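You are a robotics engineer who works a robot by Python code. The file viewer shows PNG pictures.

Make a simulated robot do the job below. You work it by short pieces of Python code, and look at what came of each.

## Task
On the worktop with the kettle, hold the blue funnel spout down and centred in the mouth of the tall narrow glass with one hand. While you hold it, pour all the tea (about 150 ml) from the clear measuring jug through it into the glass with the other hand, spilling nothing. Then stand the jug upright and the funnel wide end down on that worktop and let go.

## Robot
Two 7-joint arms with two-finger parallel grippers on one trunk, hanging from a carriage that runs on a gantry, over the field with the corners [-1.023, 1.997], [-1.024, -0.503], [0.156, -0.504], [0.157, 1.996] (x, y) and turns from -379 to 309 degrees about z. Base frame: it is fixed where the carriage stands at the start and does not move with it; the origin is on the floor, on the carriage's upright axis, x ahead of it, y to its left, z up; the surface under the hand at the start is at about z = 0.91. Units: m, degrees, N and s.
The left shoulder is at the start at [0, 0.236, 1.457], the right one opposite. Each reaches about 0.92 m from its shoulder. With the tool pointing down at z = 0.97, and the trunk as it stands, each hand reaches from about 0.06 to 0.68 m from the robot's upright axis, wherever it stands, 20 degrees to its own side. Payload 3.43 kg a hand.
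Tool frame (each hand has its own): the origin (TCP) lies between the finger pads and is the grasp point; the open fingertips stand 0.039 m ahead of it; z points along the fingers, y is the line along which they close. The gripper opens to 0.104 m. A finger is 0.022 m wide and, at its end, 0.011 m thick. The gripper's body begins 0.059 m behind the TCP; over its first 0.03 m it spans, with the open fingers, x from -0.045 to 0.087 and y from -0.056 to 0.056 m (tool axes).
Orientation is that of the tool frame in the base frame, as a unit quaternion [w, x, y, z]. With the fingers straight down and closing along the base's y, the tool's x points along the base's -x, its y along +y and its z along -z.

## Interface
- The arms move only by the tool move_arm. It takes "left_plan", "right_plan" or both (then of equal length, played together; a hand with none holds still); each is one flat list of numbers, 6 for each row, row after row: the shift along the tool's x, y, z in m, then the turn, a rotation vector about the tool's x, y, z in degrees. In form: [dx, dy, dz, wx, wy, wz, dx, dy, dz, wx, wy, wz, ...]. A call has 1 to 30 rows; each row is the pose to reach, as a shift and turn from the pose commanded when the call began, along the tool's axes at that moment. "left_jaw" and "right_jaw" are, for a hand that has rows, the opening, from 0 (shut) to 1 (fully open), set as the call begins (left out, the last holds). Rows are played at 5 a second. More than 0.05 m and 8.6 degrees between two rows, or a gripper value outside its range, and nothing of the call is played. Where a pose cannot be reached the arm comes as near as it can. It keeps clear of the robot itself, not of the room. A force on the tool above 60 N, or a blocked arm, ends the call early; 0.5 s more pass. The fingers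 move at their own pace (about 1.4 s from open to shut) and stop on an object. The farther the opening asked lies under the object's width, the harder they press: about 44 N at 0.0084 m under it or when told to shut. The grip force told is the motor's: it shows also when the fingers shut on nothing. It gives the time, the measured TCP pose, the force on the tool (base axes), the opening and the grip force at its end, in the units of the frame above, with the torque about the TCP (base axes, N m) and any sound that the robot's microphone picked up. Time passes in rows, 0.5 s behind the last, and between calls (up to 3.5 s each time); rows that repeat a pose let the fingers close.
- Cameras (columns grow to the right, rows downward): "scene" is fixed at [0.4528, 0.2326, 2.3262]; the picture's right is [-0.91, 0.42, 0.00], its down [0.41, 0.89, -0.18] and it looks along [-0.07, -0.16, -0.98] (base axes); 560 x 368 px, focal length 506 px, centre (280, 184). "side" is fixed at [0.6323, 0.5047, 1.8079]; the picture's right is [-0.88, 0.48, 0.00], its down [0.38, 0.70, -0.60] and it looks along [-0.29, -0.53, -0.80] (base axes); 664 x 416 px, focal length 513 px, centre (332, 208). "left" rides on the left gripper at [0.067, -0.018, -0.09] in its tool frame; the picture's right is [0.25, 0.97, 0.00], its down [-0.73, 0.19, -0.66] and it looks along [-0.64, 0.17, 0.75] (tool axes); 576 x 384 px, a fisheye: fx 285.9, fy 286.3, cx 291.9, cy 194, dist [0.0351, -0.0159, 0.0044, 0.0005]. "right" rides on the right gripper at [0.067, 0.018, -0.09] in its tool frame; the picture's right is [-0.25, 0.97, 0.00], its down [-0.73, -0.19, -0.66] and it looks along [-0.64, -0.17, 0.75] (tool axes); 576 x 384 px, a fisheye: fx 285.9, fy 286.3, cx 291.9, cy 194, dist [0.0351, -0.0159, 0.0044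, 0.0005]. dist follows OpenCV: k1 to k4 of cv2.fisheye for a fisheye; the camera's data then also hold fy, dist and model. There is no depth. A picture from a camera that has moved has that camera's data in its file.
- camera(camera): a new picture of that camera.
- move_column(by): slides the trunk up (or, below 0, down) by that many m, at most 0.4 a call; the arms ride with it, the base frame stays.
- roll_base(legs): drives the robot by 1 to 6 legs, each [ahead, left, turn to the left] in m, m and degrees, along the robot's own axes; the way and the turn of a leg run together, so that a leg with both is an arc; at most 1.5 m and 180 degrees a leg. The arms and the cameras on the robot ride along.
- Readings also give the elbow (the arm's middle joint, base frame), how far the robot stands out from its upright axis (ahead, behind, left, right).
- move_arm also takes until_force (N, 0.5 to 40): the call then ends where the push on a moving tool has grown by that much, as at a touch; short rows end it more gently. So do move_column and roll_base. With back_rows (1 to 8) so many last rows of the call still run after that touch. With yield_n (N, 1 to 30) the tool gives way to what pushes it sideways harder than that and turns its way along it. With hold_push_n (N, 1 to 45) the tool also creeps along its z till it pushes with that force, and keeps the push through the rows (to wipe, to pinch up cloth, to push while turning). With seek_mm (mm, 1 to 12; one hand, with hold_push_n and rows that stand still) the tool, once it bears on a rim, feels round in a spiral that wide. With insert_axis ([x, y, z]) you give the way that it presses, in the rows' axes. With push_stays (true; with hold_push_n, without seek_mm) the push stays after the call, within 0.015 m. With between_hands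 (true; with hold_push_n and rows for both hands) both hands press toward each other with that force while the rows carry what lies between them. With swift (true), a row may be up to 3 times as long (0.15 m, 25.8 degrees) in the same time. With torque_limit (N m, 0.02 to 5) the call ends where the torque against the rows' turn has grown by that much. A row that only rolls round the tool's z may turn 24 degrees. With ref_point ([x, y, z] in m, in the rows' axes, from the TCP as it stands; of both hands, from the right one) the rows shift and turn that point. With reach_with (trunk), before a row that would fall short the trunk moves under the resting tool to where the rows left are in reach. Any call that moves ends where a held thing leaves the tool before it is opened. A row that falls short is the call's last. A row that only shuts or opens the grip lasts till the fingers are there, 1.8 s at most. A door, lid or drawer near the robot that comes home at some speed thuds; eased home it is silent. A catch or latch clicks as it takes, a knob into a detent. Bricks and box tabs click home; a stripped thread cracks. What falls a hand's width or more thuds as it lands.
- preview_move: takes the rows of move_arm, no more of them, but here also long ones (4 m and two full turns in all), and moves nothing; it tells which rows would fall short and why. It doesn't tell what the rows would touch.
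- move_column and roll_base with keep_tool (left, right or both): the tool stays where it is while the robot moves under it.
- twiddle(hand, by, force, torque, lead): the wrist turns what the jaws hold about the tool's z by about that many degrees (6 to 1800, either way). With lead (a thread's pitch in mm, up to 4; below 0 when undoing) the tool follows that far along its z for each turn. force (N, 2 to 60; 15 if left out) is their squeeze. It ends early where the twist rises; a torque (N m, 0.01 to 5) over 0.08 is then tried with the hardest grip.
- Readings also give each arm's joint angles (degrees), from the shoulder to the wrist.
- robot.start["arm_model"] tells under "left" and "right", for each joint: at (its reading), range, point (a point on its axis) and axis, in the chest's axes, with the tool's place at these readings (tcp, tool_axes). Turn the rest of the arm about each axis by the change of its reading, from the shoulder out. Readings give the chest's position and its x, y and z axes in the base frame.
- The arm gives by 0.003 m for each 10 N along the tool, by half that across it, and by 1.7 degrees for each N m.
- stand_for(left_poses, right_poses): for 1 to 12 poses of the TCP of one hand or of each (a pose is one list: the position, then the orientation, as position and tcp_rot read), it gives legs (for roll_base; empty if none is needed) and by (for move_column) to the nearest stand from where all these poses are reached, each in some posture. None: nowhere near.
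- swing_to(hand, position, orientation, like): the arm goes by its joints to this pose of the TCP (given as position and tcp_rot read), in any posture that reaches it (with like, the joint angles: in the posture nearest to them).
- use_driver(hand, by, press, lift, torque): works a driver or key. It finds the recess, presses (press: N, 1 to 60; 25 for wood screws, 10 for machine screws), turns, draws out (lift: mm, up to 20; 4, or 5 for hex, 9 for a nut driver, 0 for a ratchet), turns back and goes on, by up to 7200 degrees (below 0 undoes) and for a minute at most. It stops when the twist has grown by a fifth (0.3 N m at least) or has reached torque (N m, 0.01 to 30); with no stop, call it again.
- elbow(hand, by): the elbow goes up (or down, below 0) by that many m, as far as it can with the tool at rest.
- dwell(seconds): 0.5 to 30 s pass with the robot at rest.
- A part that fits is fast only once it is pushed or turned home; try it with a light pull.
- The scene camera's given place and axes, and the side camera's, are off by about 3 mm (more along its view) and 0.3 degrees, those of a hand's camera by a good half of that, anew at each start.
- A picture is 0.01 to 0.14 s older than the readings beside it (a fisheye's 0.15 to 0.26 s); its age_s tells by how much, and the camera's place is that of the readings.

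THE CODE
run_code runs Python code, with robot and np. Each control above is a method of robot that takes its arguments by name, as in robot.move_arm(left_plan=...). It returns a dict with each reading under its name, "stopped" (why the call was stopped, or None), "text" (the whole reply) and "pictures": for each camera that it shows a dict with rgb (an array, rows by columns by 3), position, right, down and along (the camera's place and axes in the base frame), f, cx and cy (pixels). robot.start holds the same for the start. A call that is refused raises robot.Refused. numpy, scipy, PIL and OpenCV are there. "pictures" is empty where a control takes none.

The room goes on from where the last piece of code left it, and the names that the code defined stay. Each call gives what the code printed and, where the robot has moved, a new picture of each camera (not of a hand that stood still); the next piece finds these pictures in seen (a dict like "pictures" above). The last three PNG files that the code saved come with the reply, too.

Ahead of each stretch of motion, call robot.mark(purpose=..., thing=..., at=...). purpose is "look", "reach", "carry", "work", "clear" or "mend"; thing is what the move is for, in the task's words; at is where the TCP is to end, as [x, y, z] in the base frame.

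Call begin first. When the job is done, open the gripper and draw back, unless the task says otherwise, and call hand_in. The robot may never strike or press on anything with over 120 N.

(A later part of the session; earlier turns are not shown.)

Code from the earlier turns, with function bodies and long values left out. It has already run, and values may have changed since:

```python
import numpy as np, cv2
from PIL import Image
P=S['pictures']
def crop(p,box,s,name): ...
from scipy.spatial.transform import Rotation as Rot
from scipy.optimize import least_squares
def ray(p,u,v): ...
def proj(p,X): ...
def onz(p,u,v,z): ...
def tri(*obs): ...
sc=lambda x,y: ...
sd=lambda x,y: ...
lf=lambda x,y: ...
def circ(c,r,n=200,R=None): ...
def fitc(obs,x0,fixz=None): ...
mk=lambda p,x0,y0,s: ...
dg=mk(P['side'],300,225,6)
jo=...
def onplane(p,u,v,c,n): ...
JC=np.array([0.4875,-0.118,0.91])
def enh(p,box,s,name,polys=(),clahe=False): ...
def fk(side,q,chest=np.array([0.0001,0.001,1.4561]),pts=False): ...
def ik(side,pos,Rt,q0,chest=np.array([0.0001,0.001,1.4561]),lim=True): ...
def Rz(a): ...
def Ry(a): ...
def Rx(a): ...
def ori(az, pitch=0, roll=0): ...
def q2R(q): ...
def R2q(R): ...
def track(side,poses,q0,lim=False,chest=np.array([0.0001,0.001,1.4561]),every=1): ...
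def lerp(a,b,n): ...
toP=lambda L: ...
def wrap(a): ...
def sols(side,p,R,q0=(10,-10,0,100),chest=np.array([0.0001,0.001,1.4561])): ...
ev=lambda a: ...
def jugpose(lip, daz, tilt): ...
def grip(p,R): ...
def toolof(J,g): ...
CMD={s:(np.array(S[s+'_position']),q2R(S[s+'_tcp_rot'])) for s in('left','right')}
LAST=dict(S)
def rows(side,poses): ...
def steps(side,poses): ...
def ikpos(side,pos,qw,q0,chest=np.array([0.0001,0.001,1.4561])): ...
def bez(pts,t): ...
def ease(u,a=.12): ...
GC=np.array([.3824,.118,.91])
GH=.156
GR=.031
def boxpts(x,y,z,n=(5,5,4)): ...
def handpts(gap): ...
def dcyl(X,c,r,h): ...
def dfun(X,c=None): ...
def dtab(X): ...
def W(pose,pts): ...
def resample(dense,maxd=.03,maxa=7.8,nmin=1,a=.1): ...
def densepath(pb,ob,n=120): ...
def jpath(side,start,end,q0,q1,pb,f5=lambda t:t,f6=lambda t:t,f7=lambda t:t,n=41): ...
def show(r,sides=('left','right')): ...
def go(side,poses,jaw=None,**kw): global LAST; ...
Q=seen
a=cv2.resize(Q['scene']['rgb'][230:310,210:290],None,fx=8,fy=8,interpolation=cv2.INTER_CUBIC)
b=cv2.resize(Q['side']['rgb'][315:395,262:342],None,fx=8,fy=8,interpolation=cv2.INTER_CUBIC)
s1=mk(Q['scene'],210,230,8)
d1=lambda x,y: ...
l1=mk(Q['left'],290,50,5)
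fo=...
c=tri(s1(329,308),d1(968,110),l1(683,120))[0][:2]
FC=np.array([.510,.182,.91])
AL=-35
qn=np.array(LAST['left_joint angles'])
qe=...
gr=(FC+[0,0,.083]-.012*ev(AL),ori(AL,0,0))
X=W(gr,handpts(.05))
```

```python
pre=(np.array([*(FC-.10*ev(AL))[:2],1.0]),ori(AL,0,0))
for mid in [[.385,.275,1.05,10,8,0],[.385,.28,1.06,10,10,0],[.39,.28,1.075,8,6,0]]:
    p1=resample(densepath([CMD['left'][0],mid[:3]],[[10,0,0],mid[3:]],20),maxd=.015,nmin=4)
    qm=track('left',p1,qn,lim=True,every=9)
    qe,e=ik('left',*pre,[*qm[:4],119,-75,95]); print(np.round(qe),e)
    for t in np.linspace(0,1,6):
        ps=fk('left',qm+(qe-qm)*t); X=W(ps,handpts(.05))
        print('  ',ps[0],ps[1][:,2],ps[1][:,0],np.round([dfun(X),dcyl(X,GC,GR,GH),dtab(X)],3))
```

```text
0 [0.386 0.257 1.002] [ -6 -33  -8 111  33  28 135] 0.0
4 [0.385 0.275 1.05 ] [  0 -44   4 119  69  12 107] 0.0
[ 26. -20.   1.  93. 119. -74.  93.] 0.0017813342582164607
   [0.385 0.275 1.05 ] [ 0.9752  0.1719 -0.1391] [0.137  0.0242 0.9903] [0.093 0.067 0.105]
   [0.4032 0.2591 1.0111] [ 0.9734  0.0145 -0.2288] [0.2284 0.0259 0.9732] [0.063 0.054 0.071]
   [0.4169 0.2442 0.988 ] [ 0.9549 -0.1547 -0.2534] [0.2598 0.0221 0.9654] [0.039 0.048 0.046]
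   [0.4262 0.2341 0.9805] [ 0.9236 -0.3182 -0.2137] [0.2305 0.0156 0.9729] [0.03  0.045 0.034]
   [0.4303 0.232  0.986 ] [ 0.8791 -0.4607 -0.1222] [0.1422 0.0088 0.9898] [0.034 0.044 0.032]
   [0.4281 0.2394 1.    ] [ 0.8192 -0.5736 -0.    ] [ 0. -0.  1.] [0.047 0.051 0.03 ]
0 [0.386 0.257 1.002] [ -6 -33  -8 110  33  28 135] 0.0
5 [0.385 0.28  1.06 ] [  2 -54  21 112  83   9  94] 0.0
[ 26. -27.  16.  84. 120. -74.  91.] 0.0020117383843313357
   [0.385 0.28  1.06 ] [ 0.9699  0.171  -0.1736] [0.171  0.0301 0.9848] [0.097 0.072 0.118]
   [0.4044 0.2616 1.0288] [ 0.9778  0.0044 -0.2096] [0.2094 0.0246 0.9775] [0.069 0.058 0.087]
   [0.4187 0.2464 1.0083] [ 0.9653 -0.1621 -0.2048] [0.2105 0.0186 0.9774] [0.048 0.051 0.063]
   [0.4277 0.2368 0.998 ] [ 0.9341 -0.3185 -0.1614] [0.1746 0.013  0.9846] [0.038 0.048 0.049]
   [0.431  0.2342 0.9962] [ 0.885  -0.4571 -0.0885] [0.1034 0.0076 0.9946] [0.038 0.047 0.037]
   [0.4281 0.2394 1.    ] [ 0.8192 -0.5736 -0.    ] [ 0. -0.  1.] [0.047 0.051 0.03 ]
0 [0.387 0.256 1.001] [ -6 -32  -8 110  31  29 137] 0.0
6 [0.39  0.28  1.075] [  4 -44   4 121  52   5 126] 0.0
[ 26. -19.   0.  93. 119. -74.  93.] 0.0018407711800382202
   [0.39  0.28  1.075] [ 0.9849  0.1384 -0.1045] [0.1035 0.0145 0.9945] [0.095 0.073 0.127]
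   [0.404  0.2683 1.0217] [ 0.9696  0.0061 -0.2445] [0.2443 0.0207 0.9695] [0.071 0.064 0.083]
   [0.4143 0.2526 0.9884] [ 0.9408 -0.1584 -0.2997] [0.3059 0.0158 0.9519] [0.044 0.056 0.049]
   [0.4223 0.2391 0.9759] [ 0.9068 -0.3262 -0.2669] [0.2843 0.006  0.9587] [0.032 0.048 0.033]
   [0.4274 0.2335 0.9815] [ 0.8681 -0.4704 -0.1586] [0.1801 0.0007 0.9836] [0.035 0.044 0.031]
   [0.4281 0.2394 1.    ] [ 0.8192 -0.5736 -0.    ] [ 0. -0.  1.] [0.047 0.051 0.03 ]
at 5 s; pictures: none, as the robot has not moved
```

```python
gr=(FC+[0,0,.083]-.012*ev(AL),ori(AL,0,0))
robot.mark(purpose='reach',thing='blue funnel',at=[float(v) for v in gr[0]])
mid=[.385,.28,1.06,11,11,0]
p1=resample(densepath([CMD['left'][0],mid[:3]],[[10,0,0],mid[3:]],20),maxd=.016,nmin=5)
r=go('left',p1)
qm=np.array(r['left_joint angles'])
pre=(np.array([*(FC-.10*ev(AL))[:2],1.005]),ori(AL,0,0))
qe,e=ik('left',*pre,[*qm[:4],119,-75,95]); print(np.round(qe),e)
ok=True
for t in np.linspace(0,1,9):
    ps=fk('left',qm+(qe-qm)*t); X=W(ps,handpts(.05)); c=[dfun(X),dcyl(X,GC,GR,GH),dtab(X)]
    print('  ',ps[0],np.round(c,3)); ok&=min(c)>.027
if ok:
    r=robot.swing_to(hand='left',position=[float(v) for v in pre[0]],orientation=[float(v) for v in R2q(pre[1])],like=[float(v) for v in qe]); LAST=r
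    CMD['left']=pre; show(r,('left',))
```

```text
stopped None t 6.9
left [0.3836 0.2799 1.0592] err [-1.4 -0.1 -0.8] [-0.14  0.01  0.18] F [0.5, 0.9, 0.1] T [0.0, -0.01, 0.03] gap 0.05 0.0 [1.5, -50.0, 14.0, 117.3, 102.3, 10.9, 73.7]
{'chest position': [-0.0002, -0.0012, 1.4514]}
[ 26. -24.  10.  89. 119. -74.  93.] 0.0019179585894475088
   [0.3849 0.281  1.0642] [0.098 0.072 0.123]
   [0.4    0.2702 1.0541] [0.079 0.063 0.111]
   [0.4125 0.2605 1.045 ] [0.062 0.057 0.098]
   [0.4224 0.2521 1.0368] [0.051 0.054 0.087]
   [0.4294 0.2454 1.0294] [0.044 0.054 0.078]
   [0.4334 0.2406 1.0228] [0.043 0.054 0.065]
   [0.4346 0.2379 1.0167] [0.043 0.053 0.052]
   [0.4328 0.2374 1.0109] [0.048 0.051 0.043]
   [0.4281 0.2394 1.005 ] [0.05  0.051 0.035]
stopped None t 9.3
left [0.4279 0.2386 1.0036] err [-0.2 -0.8 -1.4] [ 0.03 -0.   -0.26] F [-0.4, -0.6, 0.9] T [0.01, 0.01, -0.01] gap 0.05 0.1 [26.6, -24.5, 9.7, 89.6, 118.6, -73.7, 93.6]
{'chest position': [-0.0002, -0.0013, 1.4519]}
at 9 s; pictures: scene, left, side
```

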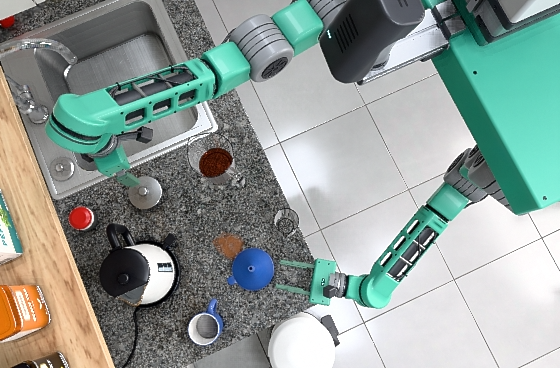

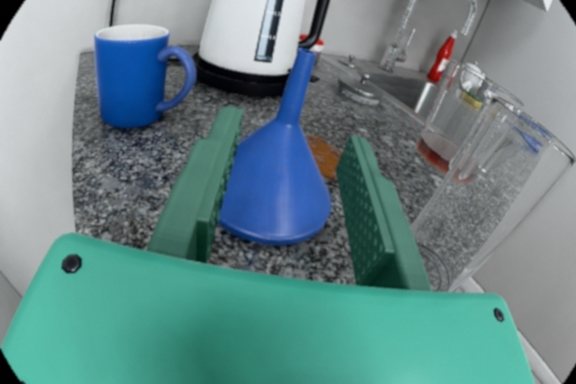

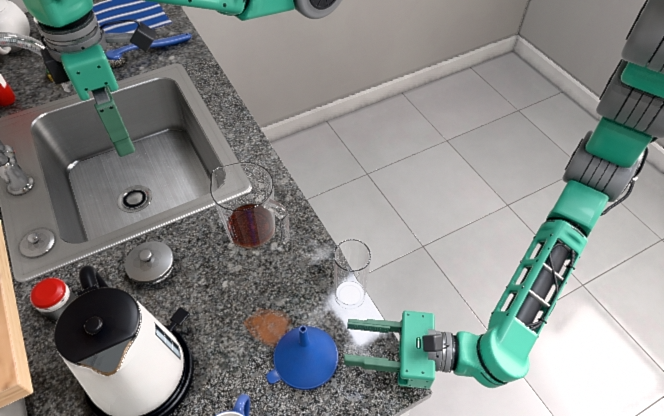

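```python
Q2=seen
enh(Q2['left'],(210,30,350,250),5,'a.png',[(circ(FC,.058),(255,0,0)),(np.array([FC,FC+[0,0,.122]]),(255,255,0))])
enh(Q2['left'],(400,50,576,300),5,'b.png')
enh(Q2['left'],(400,50,576,300),5,'c.png',[(circ(GC+[0,0,.156],.031),(255,0,0)),(circ(GC+[0,0,.145],.031),(0,255,0)),(circ(GC,.029),(0,255,0)),(circ(JC+[0,0,.152],.058),(255,0,0)),(circ(JC+[0,0,.14],.058),(0,255,0)),(circ(JC,.047),(0,255,0))])
```

```text
at 9 s; pictures: a.png, b.png, c.png
```

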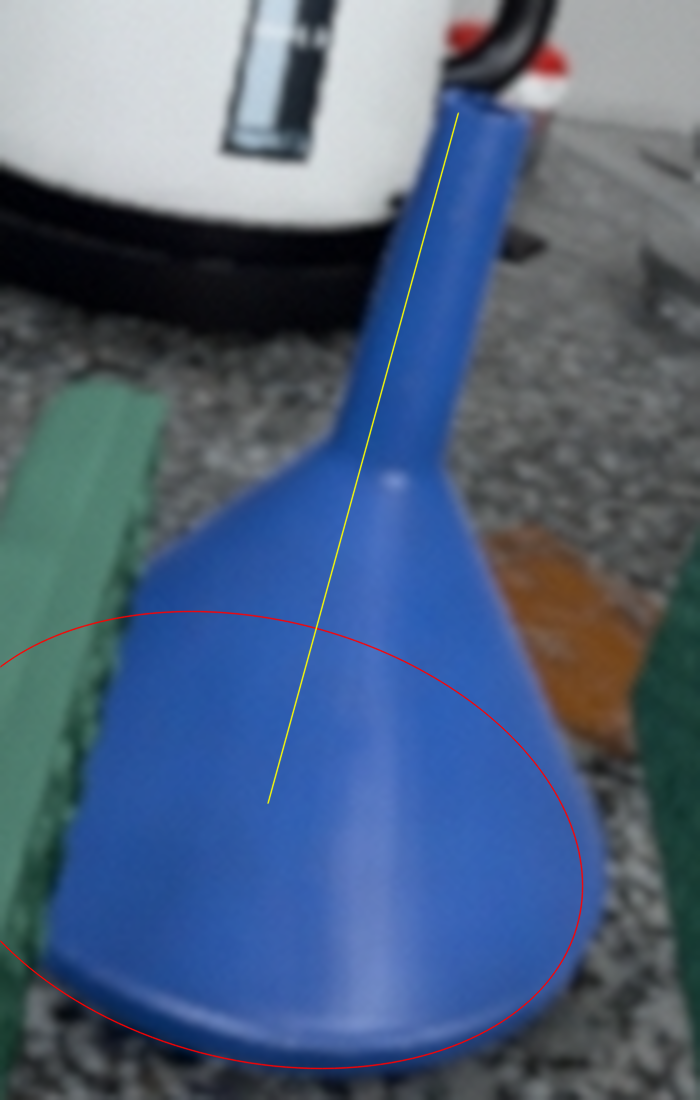

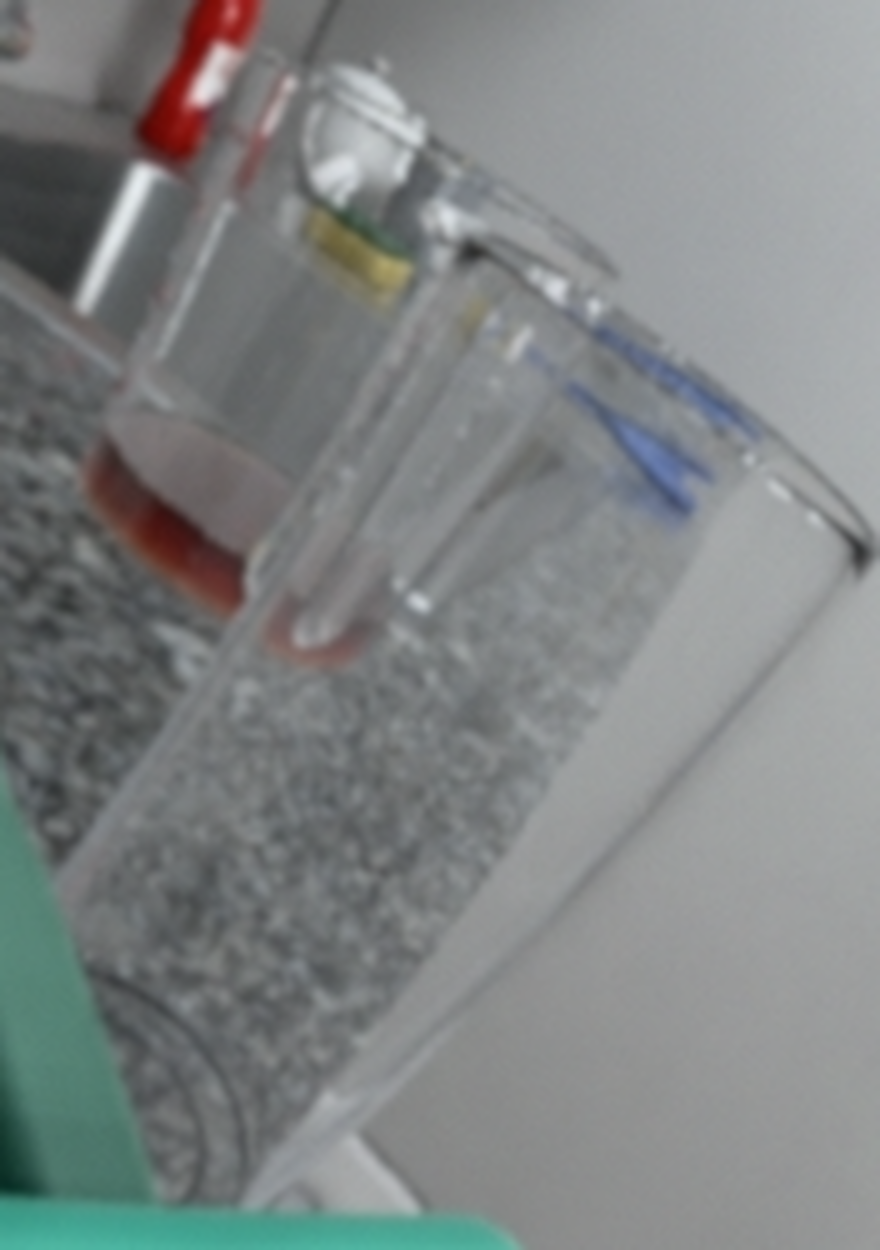

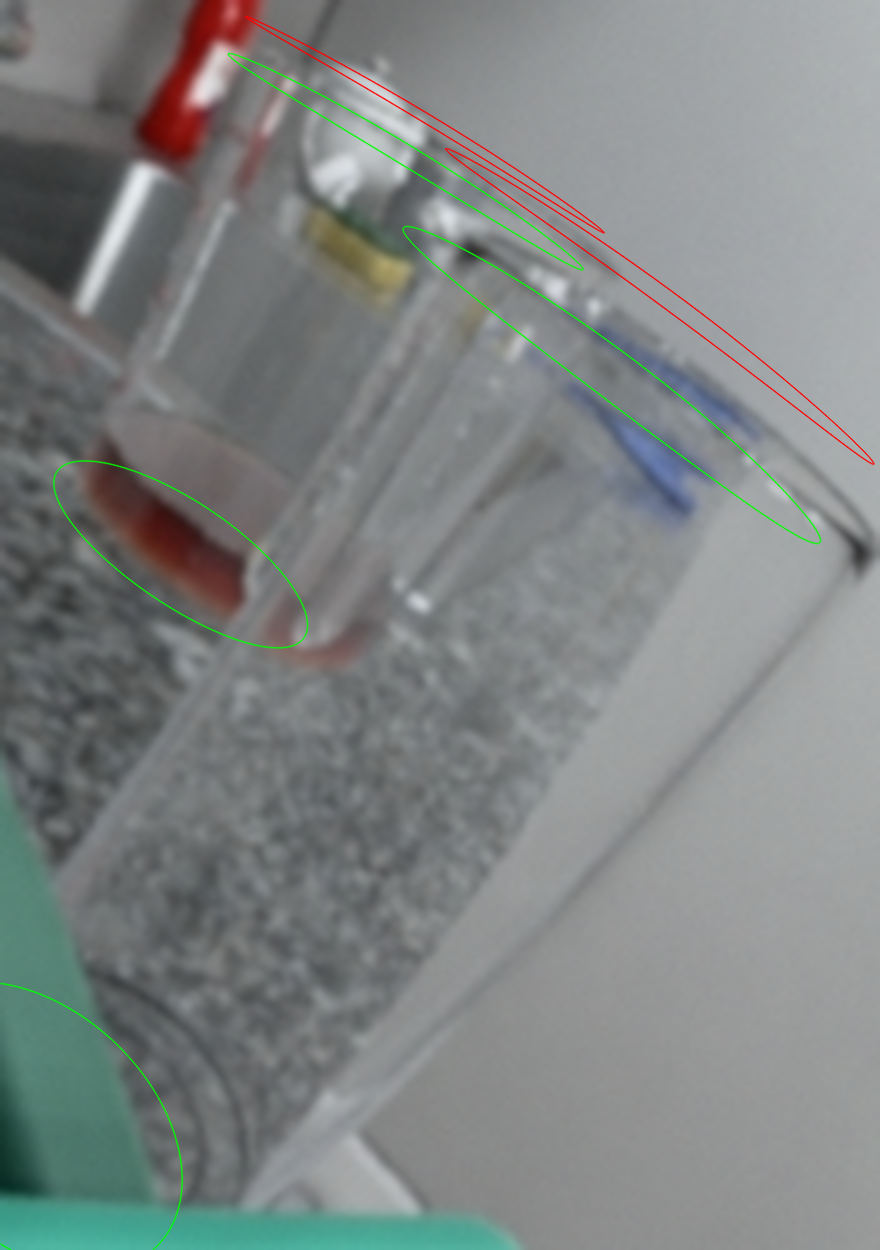

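```python
def meas(r,s): return (np.array(r[s+'_position']),q2R(r[s+'_tcp_rot']))
def fing(ps,gap):
    out=[]
    for s in(1,-1):
        g=gap/2
        out.append((W(ps,np.array([[.011,s*g,-.02],[.011,s*g,.039],[-.011,s*g,.039],[-.011,s*g,-.02]])),(255,0,0)))
        out.append((W(ps,np.array([[.011,s*g,.039],[.011,s*(g+.011),.039],[-.011,s*(g+.011),.039],[-.011,s*g,.039]])),(255,255,0)))
    return out
ML=meas(LAST,'left'); MR=meas(LAST,'right')
enh(Q2['left'],(170,90,430,300),4,'a.png',fing(ML,.05))
enh(Q2['side'],(335,300,445,395),9,'b.png',fing(ML,.05))
enh(Q2['scene'],(268,245,348,312),12,'c.png',fing(ML,.05))
```

```text
at 9 s; pictures: a.png, b.png, c.png
```

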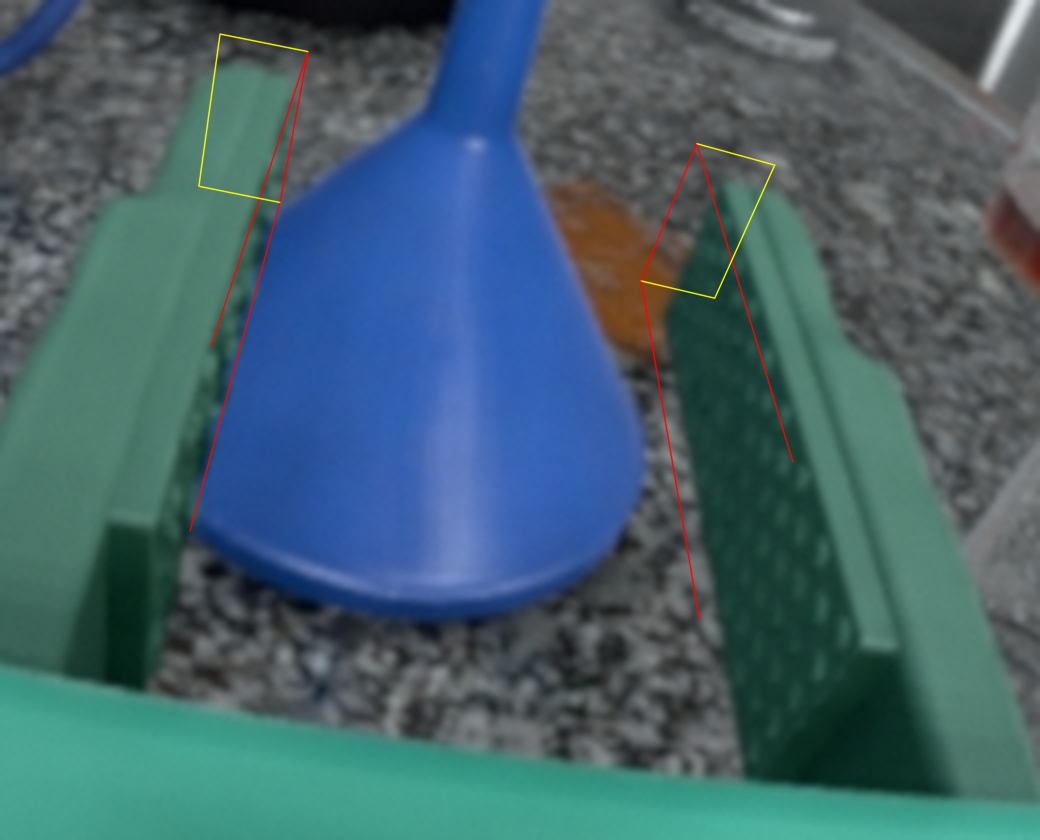

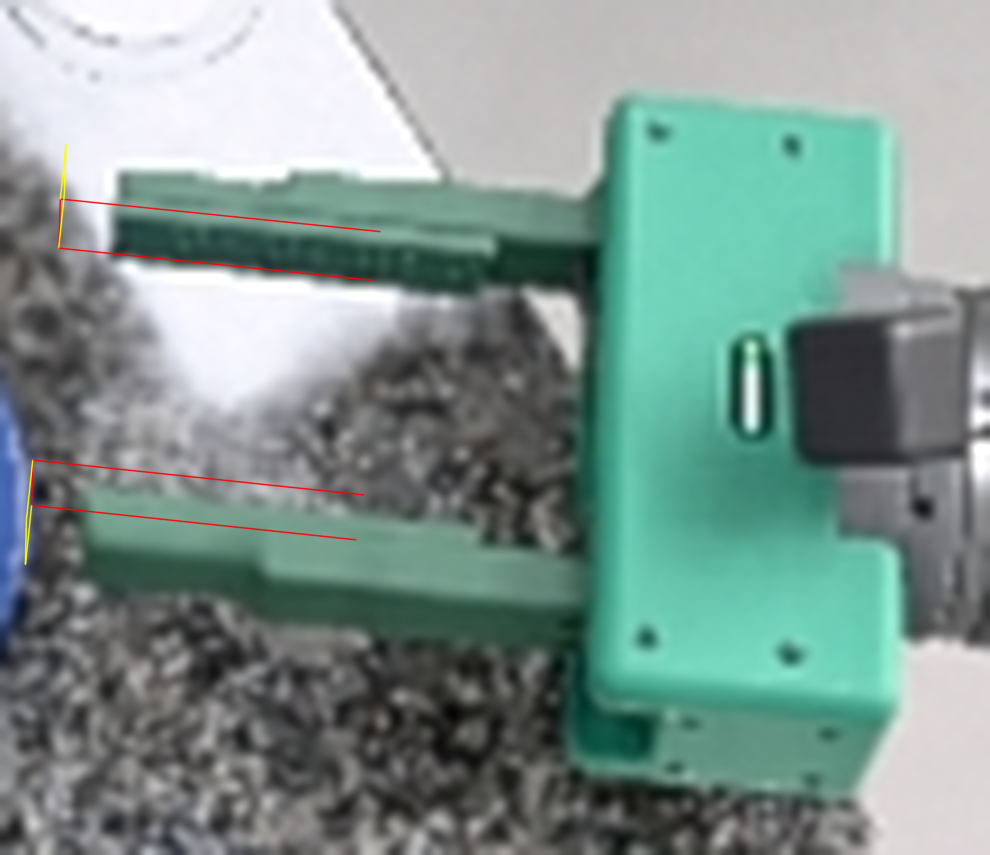

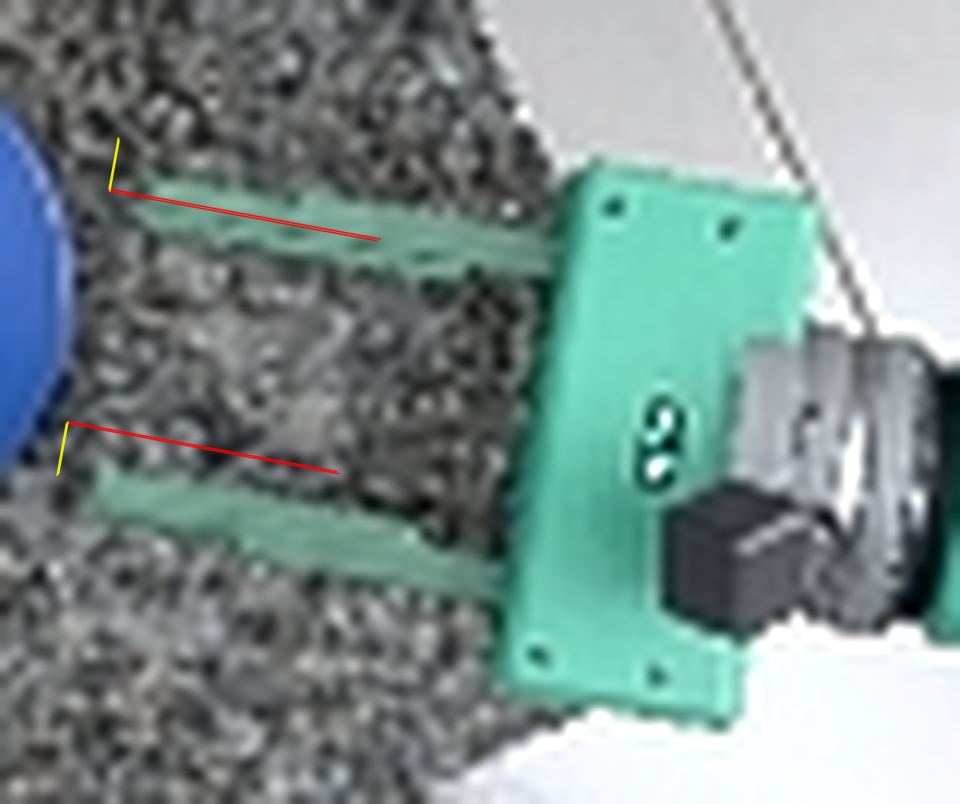

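```python
a=cv2.resize(Q['side']['rgb'][270:375,355:470],None,fx=8,fy=8,interpolation=cv2.INTER_LANCZOS4); Image.fromarray(a).save('a.png')
a=cv2.resize(Q['scene']['rgb'][225:300,282:362],None,fx=12,fy=12,interpolation=cv2.INTER_LANCZOS4); Image.fromarray(a).save('b.png')
enh(Q2['side'],(55,40,150,165),8,'c.png',fing(MR,.104))
```

```text
at 9 s; pictures: a.png, b.png, c.png
```

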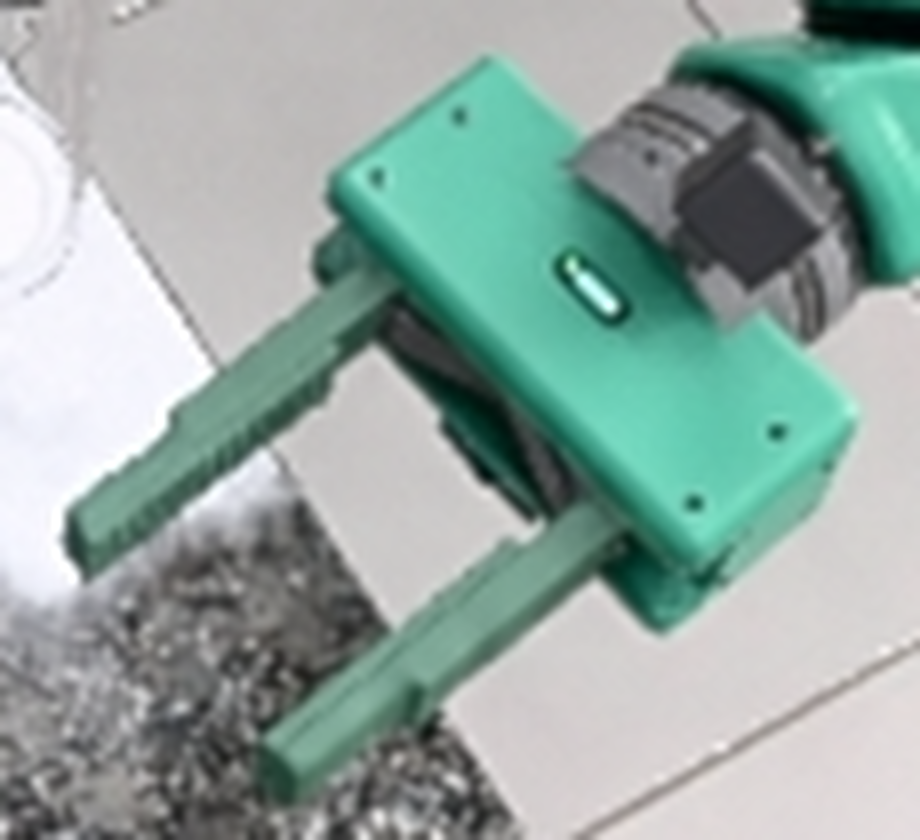

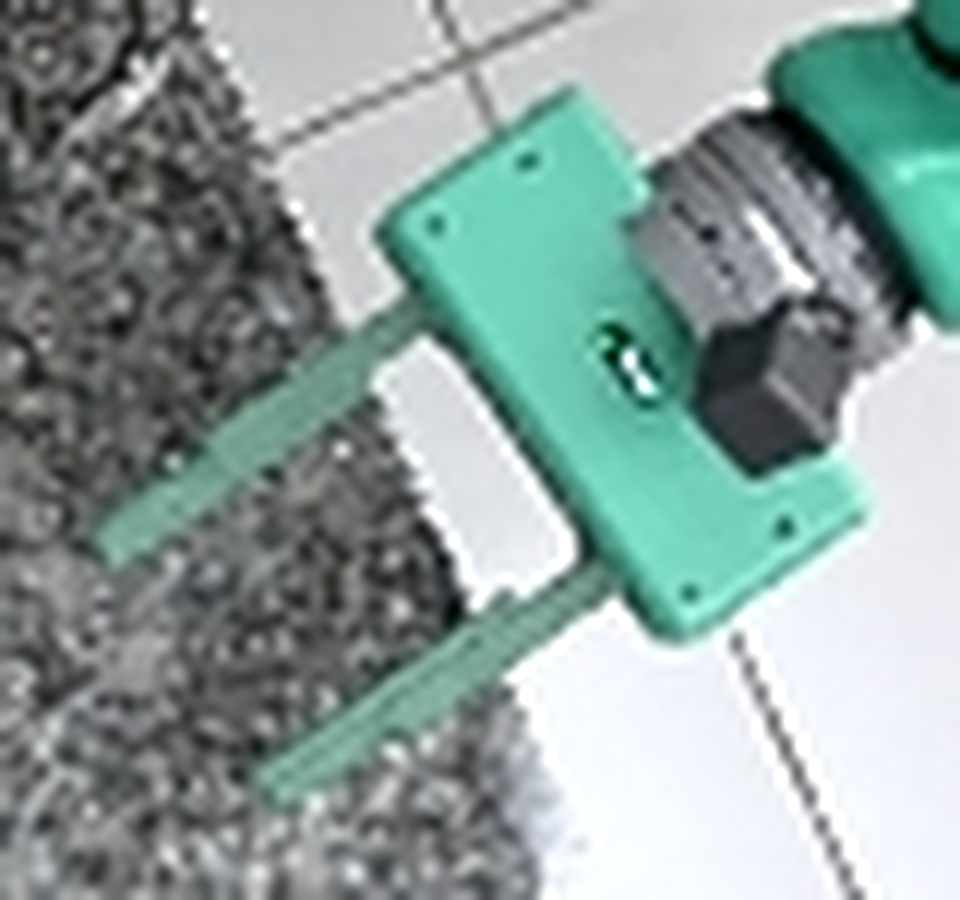

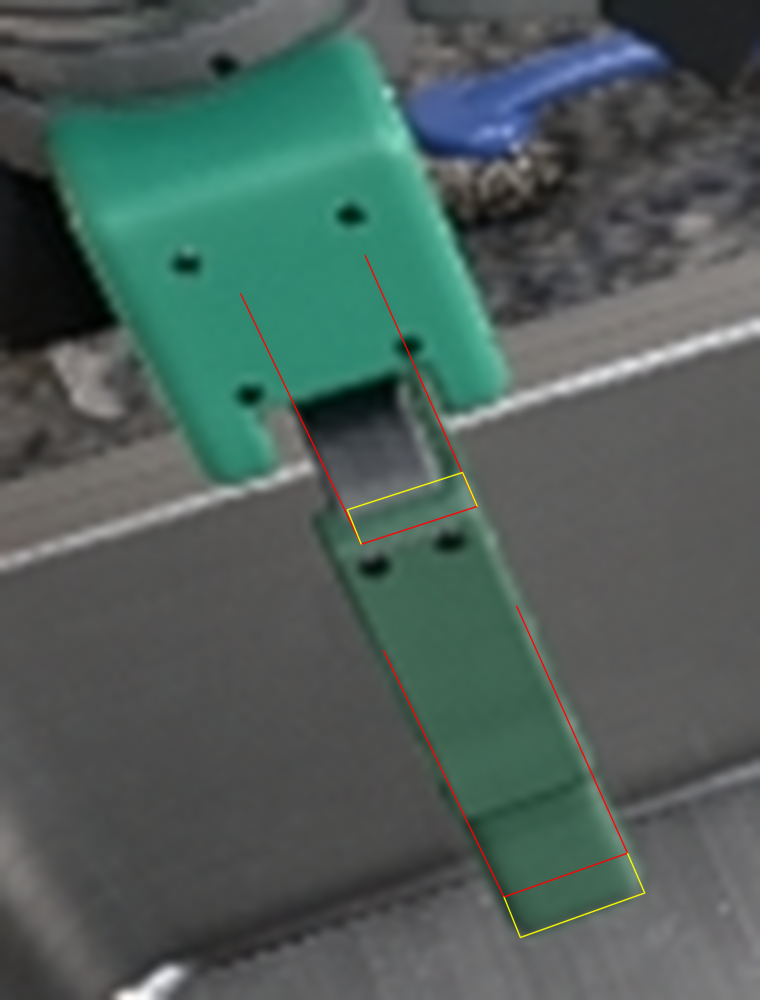

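```python
def corr(p,e):
    q=dict(p); A=np.c_[p['right'],p['down'],p['along']]
    A2=A@Rot.from_rotvec(np.radians(e[3:6])).as_matrix()
    q['position']=np.array(p['position'])+A@(np.array(e[:3])/1000); q['right'],q['down'],q['along']=A2.T
    return q
def tag(nm,p,x0,y0,s): return lambda x,y:(nm,p,x0+(x+.5)/s-.5,y0+(y+.5)/s-.5)
# tool pose of picture Q from its camera data
def pose_from_cam(p):
    c=Q2['left']; A=np.c_[c['right'],c['down'],c['along']]; Rrel=ML[1].T@A; trel=ML[1].T@(c['position']-ML[0])
    R=np.c_[p['right'],p['down'],p['along']]@Rrel.T; return (p['position']-R@trel,R)
M1=pose_from_cam(Q['left']); print(M1[0])
L2=tag('left',Q2['left'],170,90,4); L2f=tag('left',Q2['left'],0,0,1); D2=tag('side',Q2['side'],335,300,9); S2=tag('scene',Q2['scene'],268,245,12)
D1=tag('side',Q['side'],355,270,8); S1=tag('scene',Q['scene'],282,225,12); DR=tag('side',Q2['side'],55,40,8)
LA=tag('left',Q2['left'],210,30,5); LB=tag('left',Q2['left'],400,50,5); LQ=tag('left',Q['left'],290,50,5)
T=lambda nm,o:(nm,)+tuple(o)
par=dict(zt=36.,g=26.,zr=-35.,xs=20.,ys=46.,zs1=-65.,zs2=-88.,xp=11.,fx=508.,fy=180.,ft=1032.,fn=981.,fr=57.,zT=908.,gx=380.,gy=112.,gz=1055.,gr=31.,jx=485.,jy=-124.,jz=1052.,jr=58.,ox=469.,oy=264.)
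names=list(par)
PO=[] # (fn(par)->xyz mm, obs, sigma px)
def tp(ps,f): return lambda v:W(ps,np.array([f(v)])/1000)[0]
for ps,o,sy in[(ML,L2(295,78),-1),(ML,L2(725,180),1),(ML,D2(117,218),1),(ML,D2(85,488),-1),(ML,S2(135,222),1),(ML,S2(98,468),-1),(M1,D1(88,550),1),(M1,D1(260,742),-1),(M1,S1(115,572),1),(M1,S1(253,770),-1)]:
    PO.append((tp(ps,lambda v,sy=sy:[v['xp'],sy*v['g'],v['zt']]),o,.9))
PO.append((tp(ML,lambda v:[-v['xp'],v['g'],v['zt']]),L2(668,312),1.2))
for ps,o,sy in[(ML,L2(152,517),-1),(ML,L2(862,642),1),(ML,D2(495,252),1),(ML,D2(480,528),-1)]:
    PO.append((tp(ps,lambda v,sy=sy:[v['xp'],sy*v['g'],v['zr']]),o,1.))
for ps,o,sy,k in[(ML,L2f(71,263),-1,1),(ML,L2f(498,315),1,1),(ML,D2(658,131),1,1),(ML,D2(647,637),-1,1),(ML,D2(792,146),1,2),(ML,D2(790,654),-1,2),(ML,S2(613,206),1,1),(ML,S2(539,655),-1,1),(ML,S2(729,227),1,2),(ML,S2(656,677),-1,2),
   (M1,D1(377,176),1,1),(M1,D1(694,502),-1,1),(M1,D1(460,116),1,2),(M1,D1(777,432),-1,2),(M1,S1(436,224),1,1),(M1,S1(690,593),-1,1),(M1,S1(528,161),1,2),(M1,S1(785,526),-1,2)]:
    PO.append((tp(ps,lambda v,sy=sy,k=k:[v['xs'],sy*v['ys'],v['zs%d'%k]]),o,.4 if o[0]!='left' else 1.5))
wp=lambda *k:(lambda v:np.array([v[a] for a in k])/1000)
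for o in[T('scene',s1(329,308)),T('side',d1(968,110)),LQ(683,120),LA(487,107)]: PO.append((wp('fx','fy','ft'),o,.5))
for o in[LQ(548,402),LA(388,450)]: PO.append((wp('fx','fy','fn'),o,1.))
for o in[T('scene',sc(480,729)),T('side',sd(647,886))]: PO.append((wp('ox','oy','ft'),o,.5))
PO.append((wp('ox','oy','fn'),T('left',lf(432,437)),1.5))
CO=[]
fr=lambda dz:(lambda v:(np.array([v['fx'],v['fy'],v['zT']+dz])/1000,v['fr']/1000))
for o in fo[:8]: CO.append((fr(3),T('scene',o),.7))
for o in fo[8:15]: CO.append((fr(3),T('side',o),.9))
for o in [LQ(130,775),LQ(200,845),LQ(270,897),LA(100,1012),LA(200,1058),LA(340,1078),LA(480,1045),LA(570,975)]: CO.append((fr(0),o,1.))
gl=lambda v:(np.array([v['gx'],v['gy'],v['gz']])/1000,v['gr']/1000)
gpts=[T('side',dg(*q)) for q in [(208,185),(232,118),(315,88),(395,122),(423,185),(395,245),(315,277),(240,250)]]+[T('scene',sc(*q)) for q in [(457,443),(506,394),(555,443),(472,408),(541,408),(540,478)]]+[LB(*q) for q in[(463,245),(868,560),(800,457),(680,358),(500,250),(790,495)]]
for o in gpts: CO.append((gl,o,.6))
jl=lambda v:(np.array([v['jx'],v['jy'],v['jz']])/1000,v['jr']/1000)
for o in [T('scene',o) for o in jo[:7]]+[T('side',o) for o in jo[7:]]+[LB(618,280),LB(255,48),LB(560,220),LB(350,110)]: CO.append((jl,o,.7))
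SIG={'scene':[3,3,5,.3,.3,.3],'side':[3,3,5,.3,.3,.3],'left':[1.8,1.8,2.5,.2,.2,.2]}
def unpack(x): return dict(zip(names,x[18:])),{k:x[6*i:6*i+6] for i,k in enumerate(SIG)}
def segd(C,u):
    a=C[:-1];d=C[1:]-a;t=np.clip(((u-a)*d).sum(1)/(d*d).sum(1),0,1);e=a+d*t[:,None]-u;k=np.argmin((e*e).sum(1))
    return np.linalg.norm(e[k])*np.sign(d[k,0]*e[k,1]-d[k,1]*e[k,0])
def res(x):
    v,E=unpack(x); r=[]; cache={}
    def cam(nm,p):
        if id(p) not in cache: cache[id(p)]=corr(p,E[nm])
        return cache[id(p)]
    for f,(nm,p,a,b),s in PO: r+=list((proj(cam(nm,p),f(v))[0]-[a,b])/s)
    for f,(nm,p,a,b),s in CO: r.append(segd(proj(cam(nm,p),circ(*f(v),120)),np.array([a,b]))/s)
    for k in SIG: r+=list(E[k]/SIG[k])
    r+=[(v['xp']-11)/1,(v['zt']-39)/3]
    return np.array(r)
sol=least_squares(res,np.r_[np.zeros(18),list(par.values())],loss='soft_l1',max_nfev=40)
V,E=unpack(sol.x); print({k:round(a,1) for k,a in V.items()}); print(E); print(np.round(sol.fun,1))
```

```text
[0.387  0.2539 0.9911]
{'zt': np.float64(29.4), 'g': np.float64(26.1), 'zr': np.float64(-39.8), 'xs': np.float64(23.7), 'ys': np.float64(46.9), 'zs1': np.float64(-68.8), 'zs2': np.float64(-93.3), 'xp': np.float64(10.5), 'fx': np.float64(508.0), 'fy': np.float64(181.3), 'ft': np.float64(1032.4), 'fn': np.float64(980.7), 'fr': np.float64(57.6), 'zT': np.float64(908.8), 'gx': np.float64(377.6), 'gy': np.float64(112.3), 'gz': np.float64(1057.0), 'gr': np.float64(31.2), 'jx': np.float64(483.1), 'jy': np.float64(-123.5), 'jz': np.float64(1053.8), 'jr': np.float64(58.9), 'ox': np.float64(466.6), 'oy': np.float64(265.0)}
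{'scene': array([ 0.5817, -0.4277,  5.1847,  0.232 ,  0.0954,  0.0647]), 'side': array([ 1.2582, -0.5117,  6.2314,  0.0256, -0.0532,  0.0309]), 'left': array([-0.7481,  0.7088,  0.2722,  0.0127, -0.1312, -0.1445])}
[ 0.1  0.2 -0.1  0.1 -0.7 -0.8 -0.1 -0.1  0.6  0.  -0.   0.  -0.2 -0.3
 -0.3  0.1 -0.6 -0.1 -0.5  0.6 -0.3  0.7  0.1  0.5  0.3 -0.3 -0.6 -0.2
 -0.4  0.1 -0.2 -0.2  0.2  0.3  0.7 -0.2  0.5  0.1  0.9 -0.7  1.  -0.4
  1.   0.2  1.   0.   0.6  0.2  0.7 -0.1 -0.9  1.2 -1.1  0.2 -1.   0.3
 -1.   0.3 -1.   0.5 -0.8 -0.2 -0.8  0.1 -1.1 -0.  -0.2 -0.5  0.3  0.2
  3.3 -1.8 -1.8  1.2  1.   0.1 -0.9 -0.4 -0.4 -0.4 -0.2  0.1  0.5 -0.5
  0.2 -0.1 -0.1  0.5  0.4 -0.2 -0.7 -0.2 -0.2 -0.8  0.6  0.3  0.2 -0.3
  0.5 -0.2  0.6  0.5 -0.2 -0.7 -0.6  0.5  0.1  0.7 -0.2  0.   0.7  0.6
  0.6 -0.4 -0.3  0.2  0.2  0.5  0.3  0.2  0.5 -1.8 -3.5 -2.5 -2.   1.1
  1.1 -0.8  0.8  2.5  0.  -0.   0.5  1.1  0.9  0.  -0.3 -0.5  0.  -0.2
  0.   0.5  0.2  0.   0.  -0.3 -3.  -0.9 -1.3 -0.1  0.2 -0.1  1.   0.8
  0.3  0.2  0.4 -0.2  1.2  0.1 -0.2  0.1 -0.4  0.4  0.1  0.1 -0.7 -0.7
 -0.5 -3.2]
at 9 s; pictures: none, as the robot has not moved
```

```python
FC=np.array([.508,.181,.909]); GC=np.array([.3778,.1125,.909]); GH=.148; JC=np.array([.483,-.1235,.909])
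C=lambda pics,k:corr(pics[k],E[k]) if k in E else pics[k]
gr=(np.array([*(FC-.008*ev(AL))[:2],.9935]),ori(AL,0,0))
print('glass clearance',dcyl(W(gr,handpts(.05)),GC,GR,GH))
robot.mark(purpose='reach',thing='blue funnel',at=[float(v) for v in gr[0]])
p=resample(densepath([CMD['left'][0],gr[0]-.04*ev(AL),gr[0]],[[AL,0,0]]*2,30),maxd=.018,a=.25)
print(len(p))
r=go('left',p,jaw=.36)
```

```text
glass clearance 0.03979250085539292
7
stopped None t 11.1
left [0.5008 0.1857 0.9936] err [-0.6  0.1  0.1] [ 0.03 -0.05 -0.1 ] F [0.5, 0.4, 0.0] T [0.0, -0.01, -0.01] gap 0.0376 0.1 [12.5, -14.4, 8.6, 80.0, 119.4, -57.7, 84.7]
{'chest position': [-0.0001, -0.0012, 1.4519]}
at 11 s; pictures: scene, left, side
```

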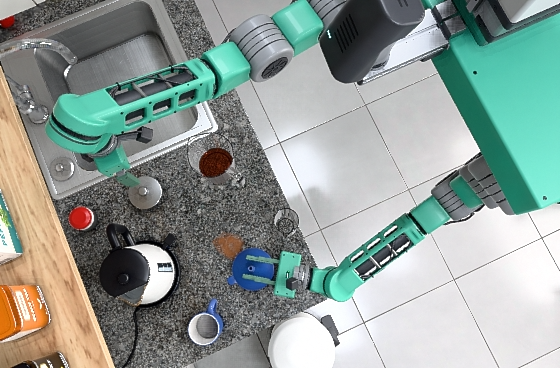

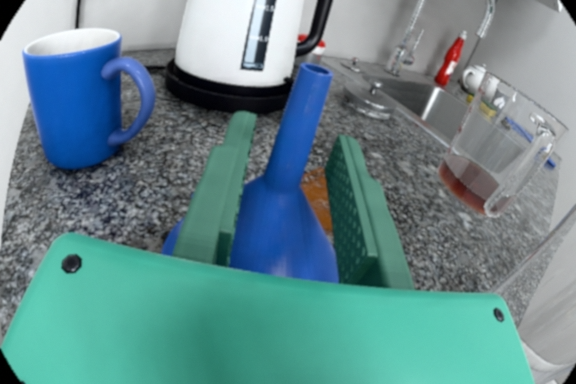

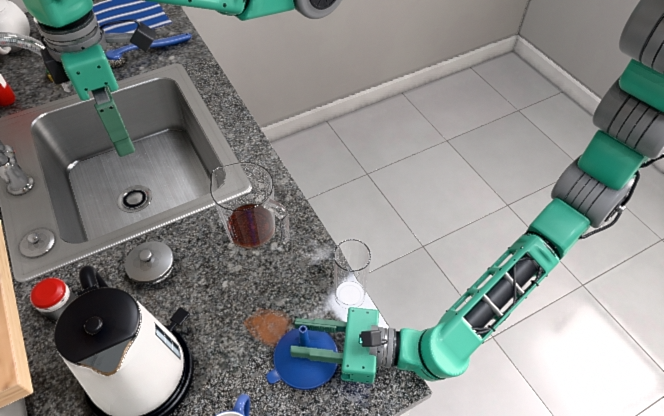

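```python
Q3=seen
c3=C(Q3,'left')
enh(c3,(200,40,400,290),4,'a.png',[(np.array([FC,FC+[0,0,.1234]]),(255,255,0)),(circ(FC+[0,0,.1234],.0058),(255,0,0)),(circ(FC+[0,0,.072],.0088),(255,0,0))])
enh(c3,(425,50,576,235),6,'b.png')
h=ev(117.3)
hp=np.array([JC+h*a+[0,0,z] for a,z in[(.056,.13),(.09,.13),(.1,.115),(.095,.03)]])
enh(c3,(425,50,576,235),6,'c.png',[(circ(JC+[0,0,.145],.0585),(255,0,0)),(circ(JC,.047),(0,255,0)),(hp,(255,255,0))])
```

```text
at 11 s; pictures: a.png, b.png, c.png
```

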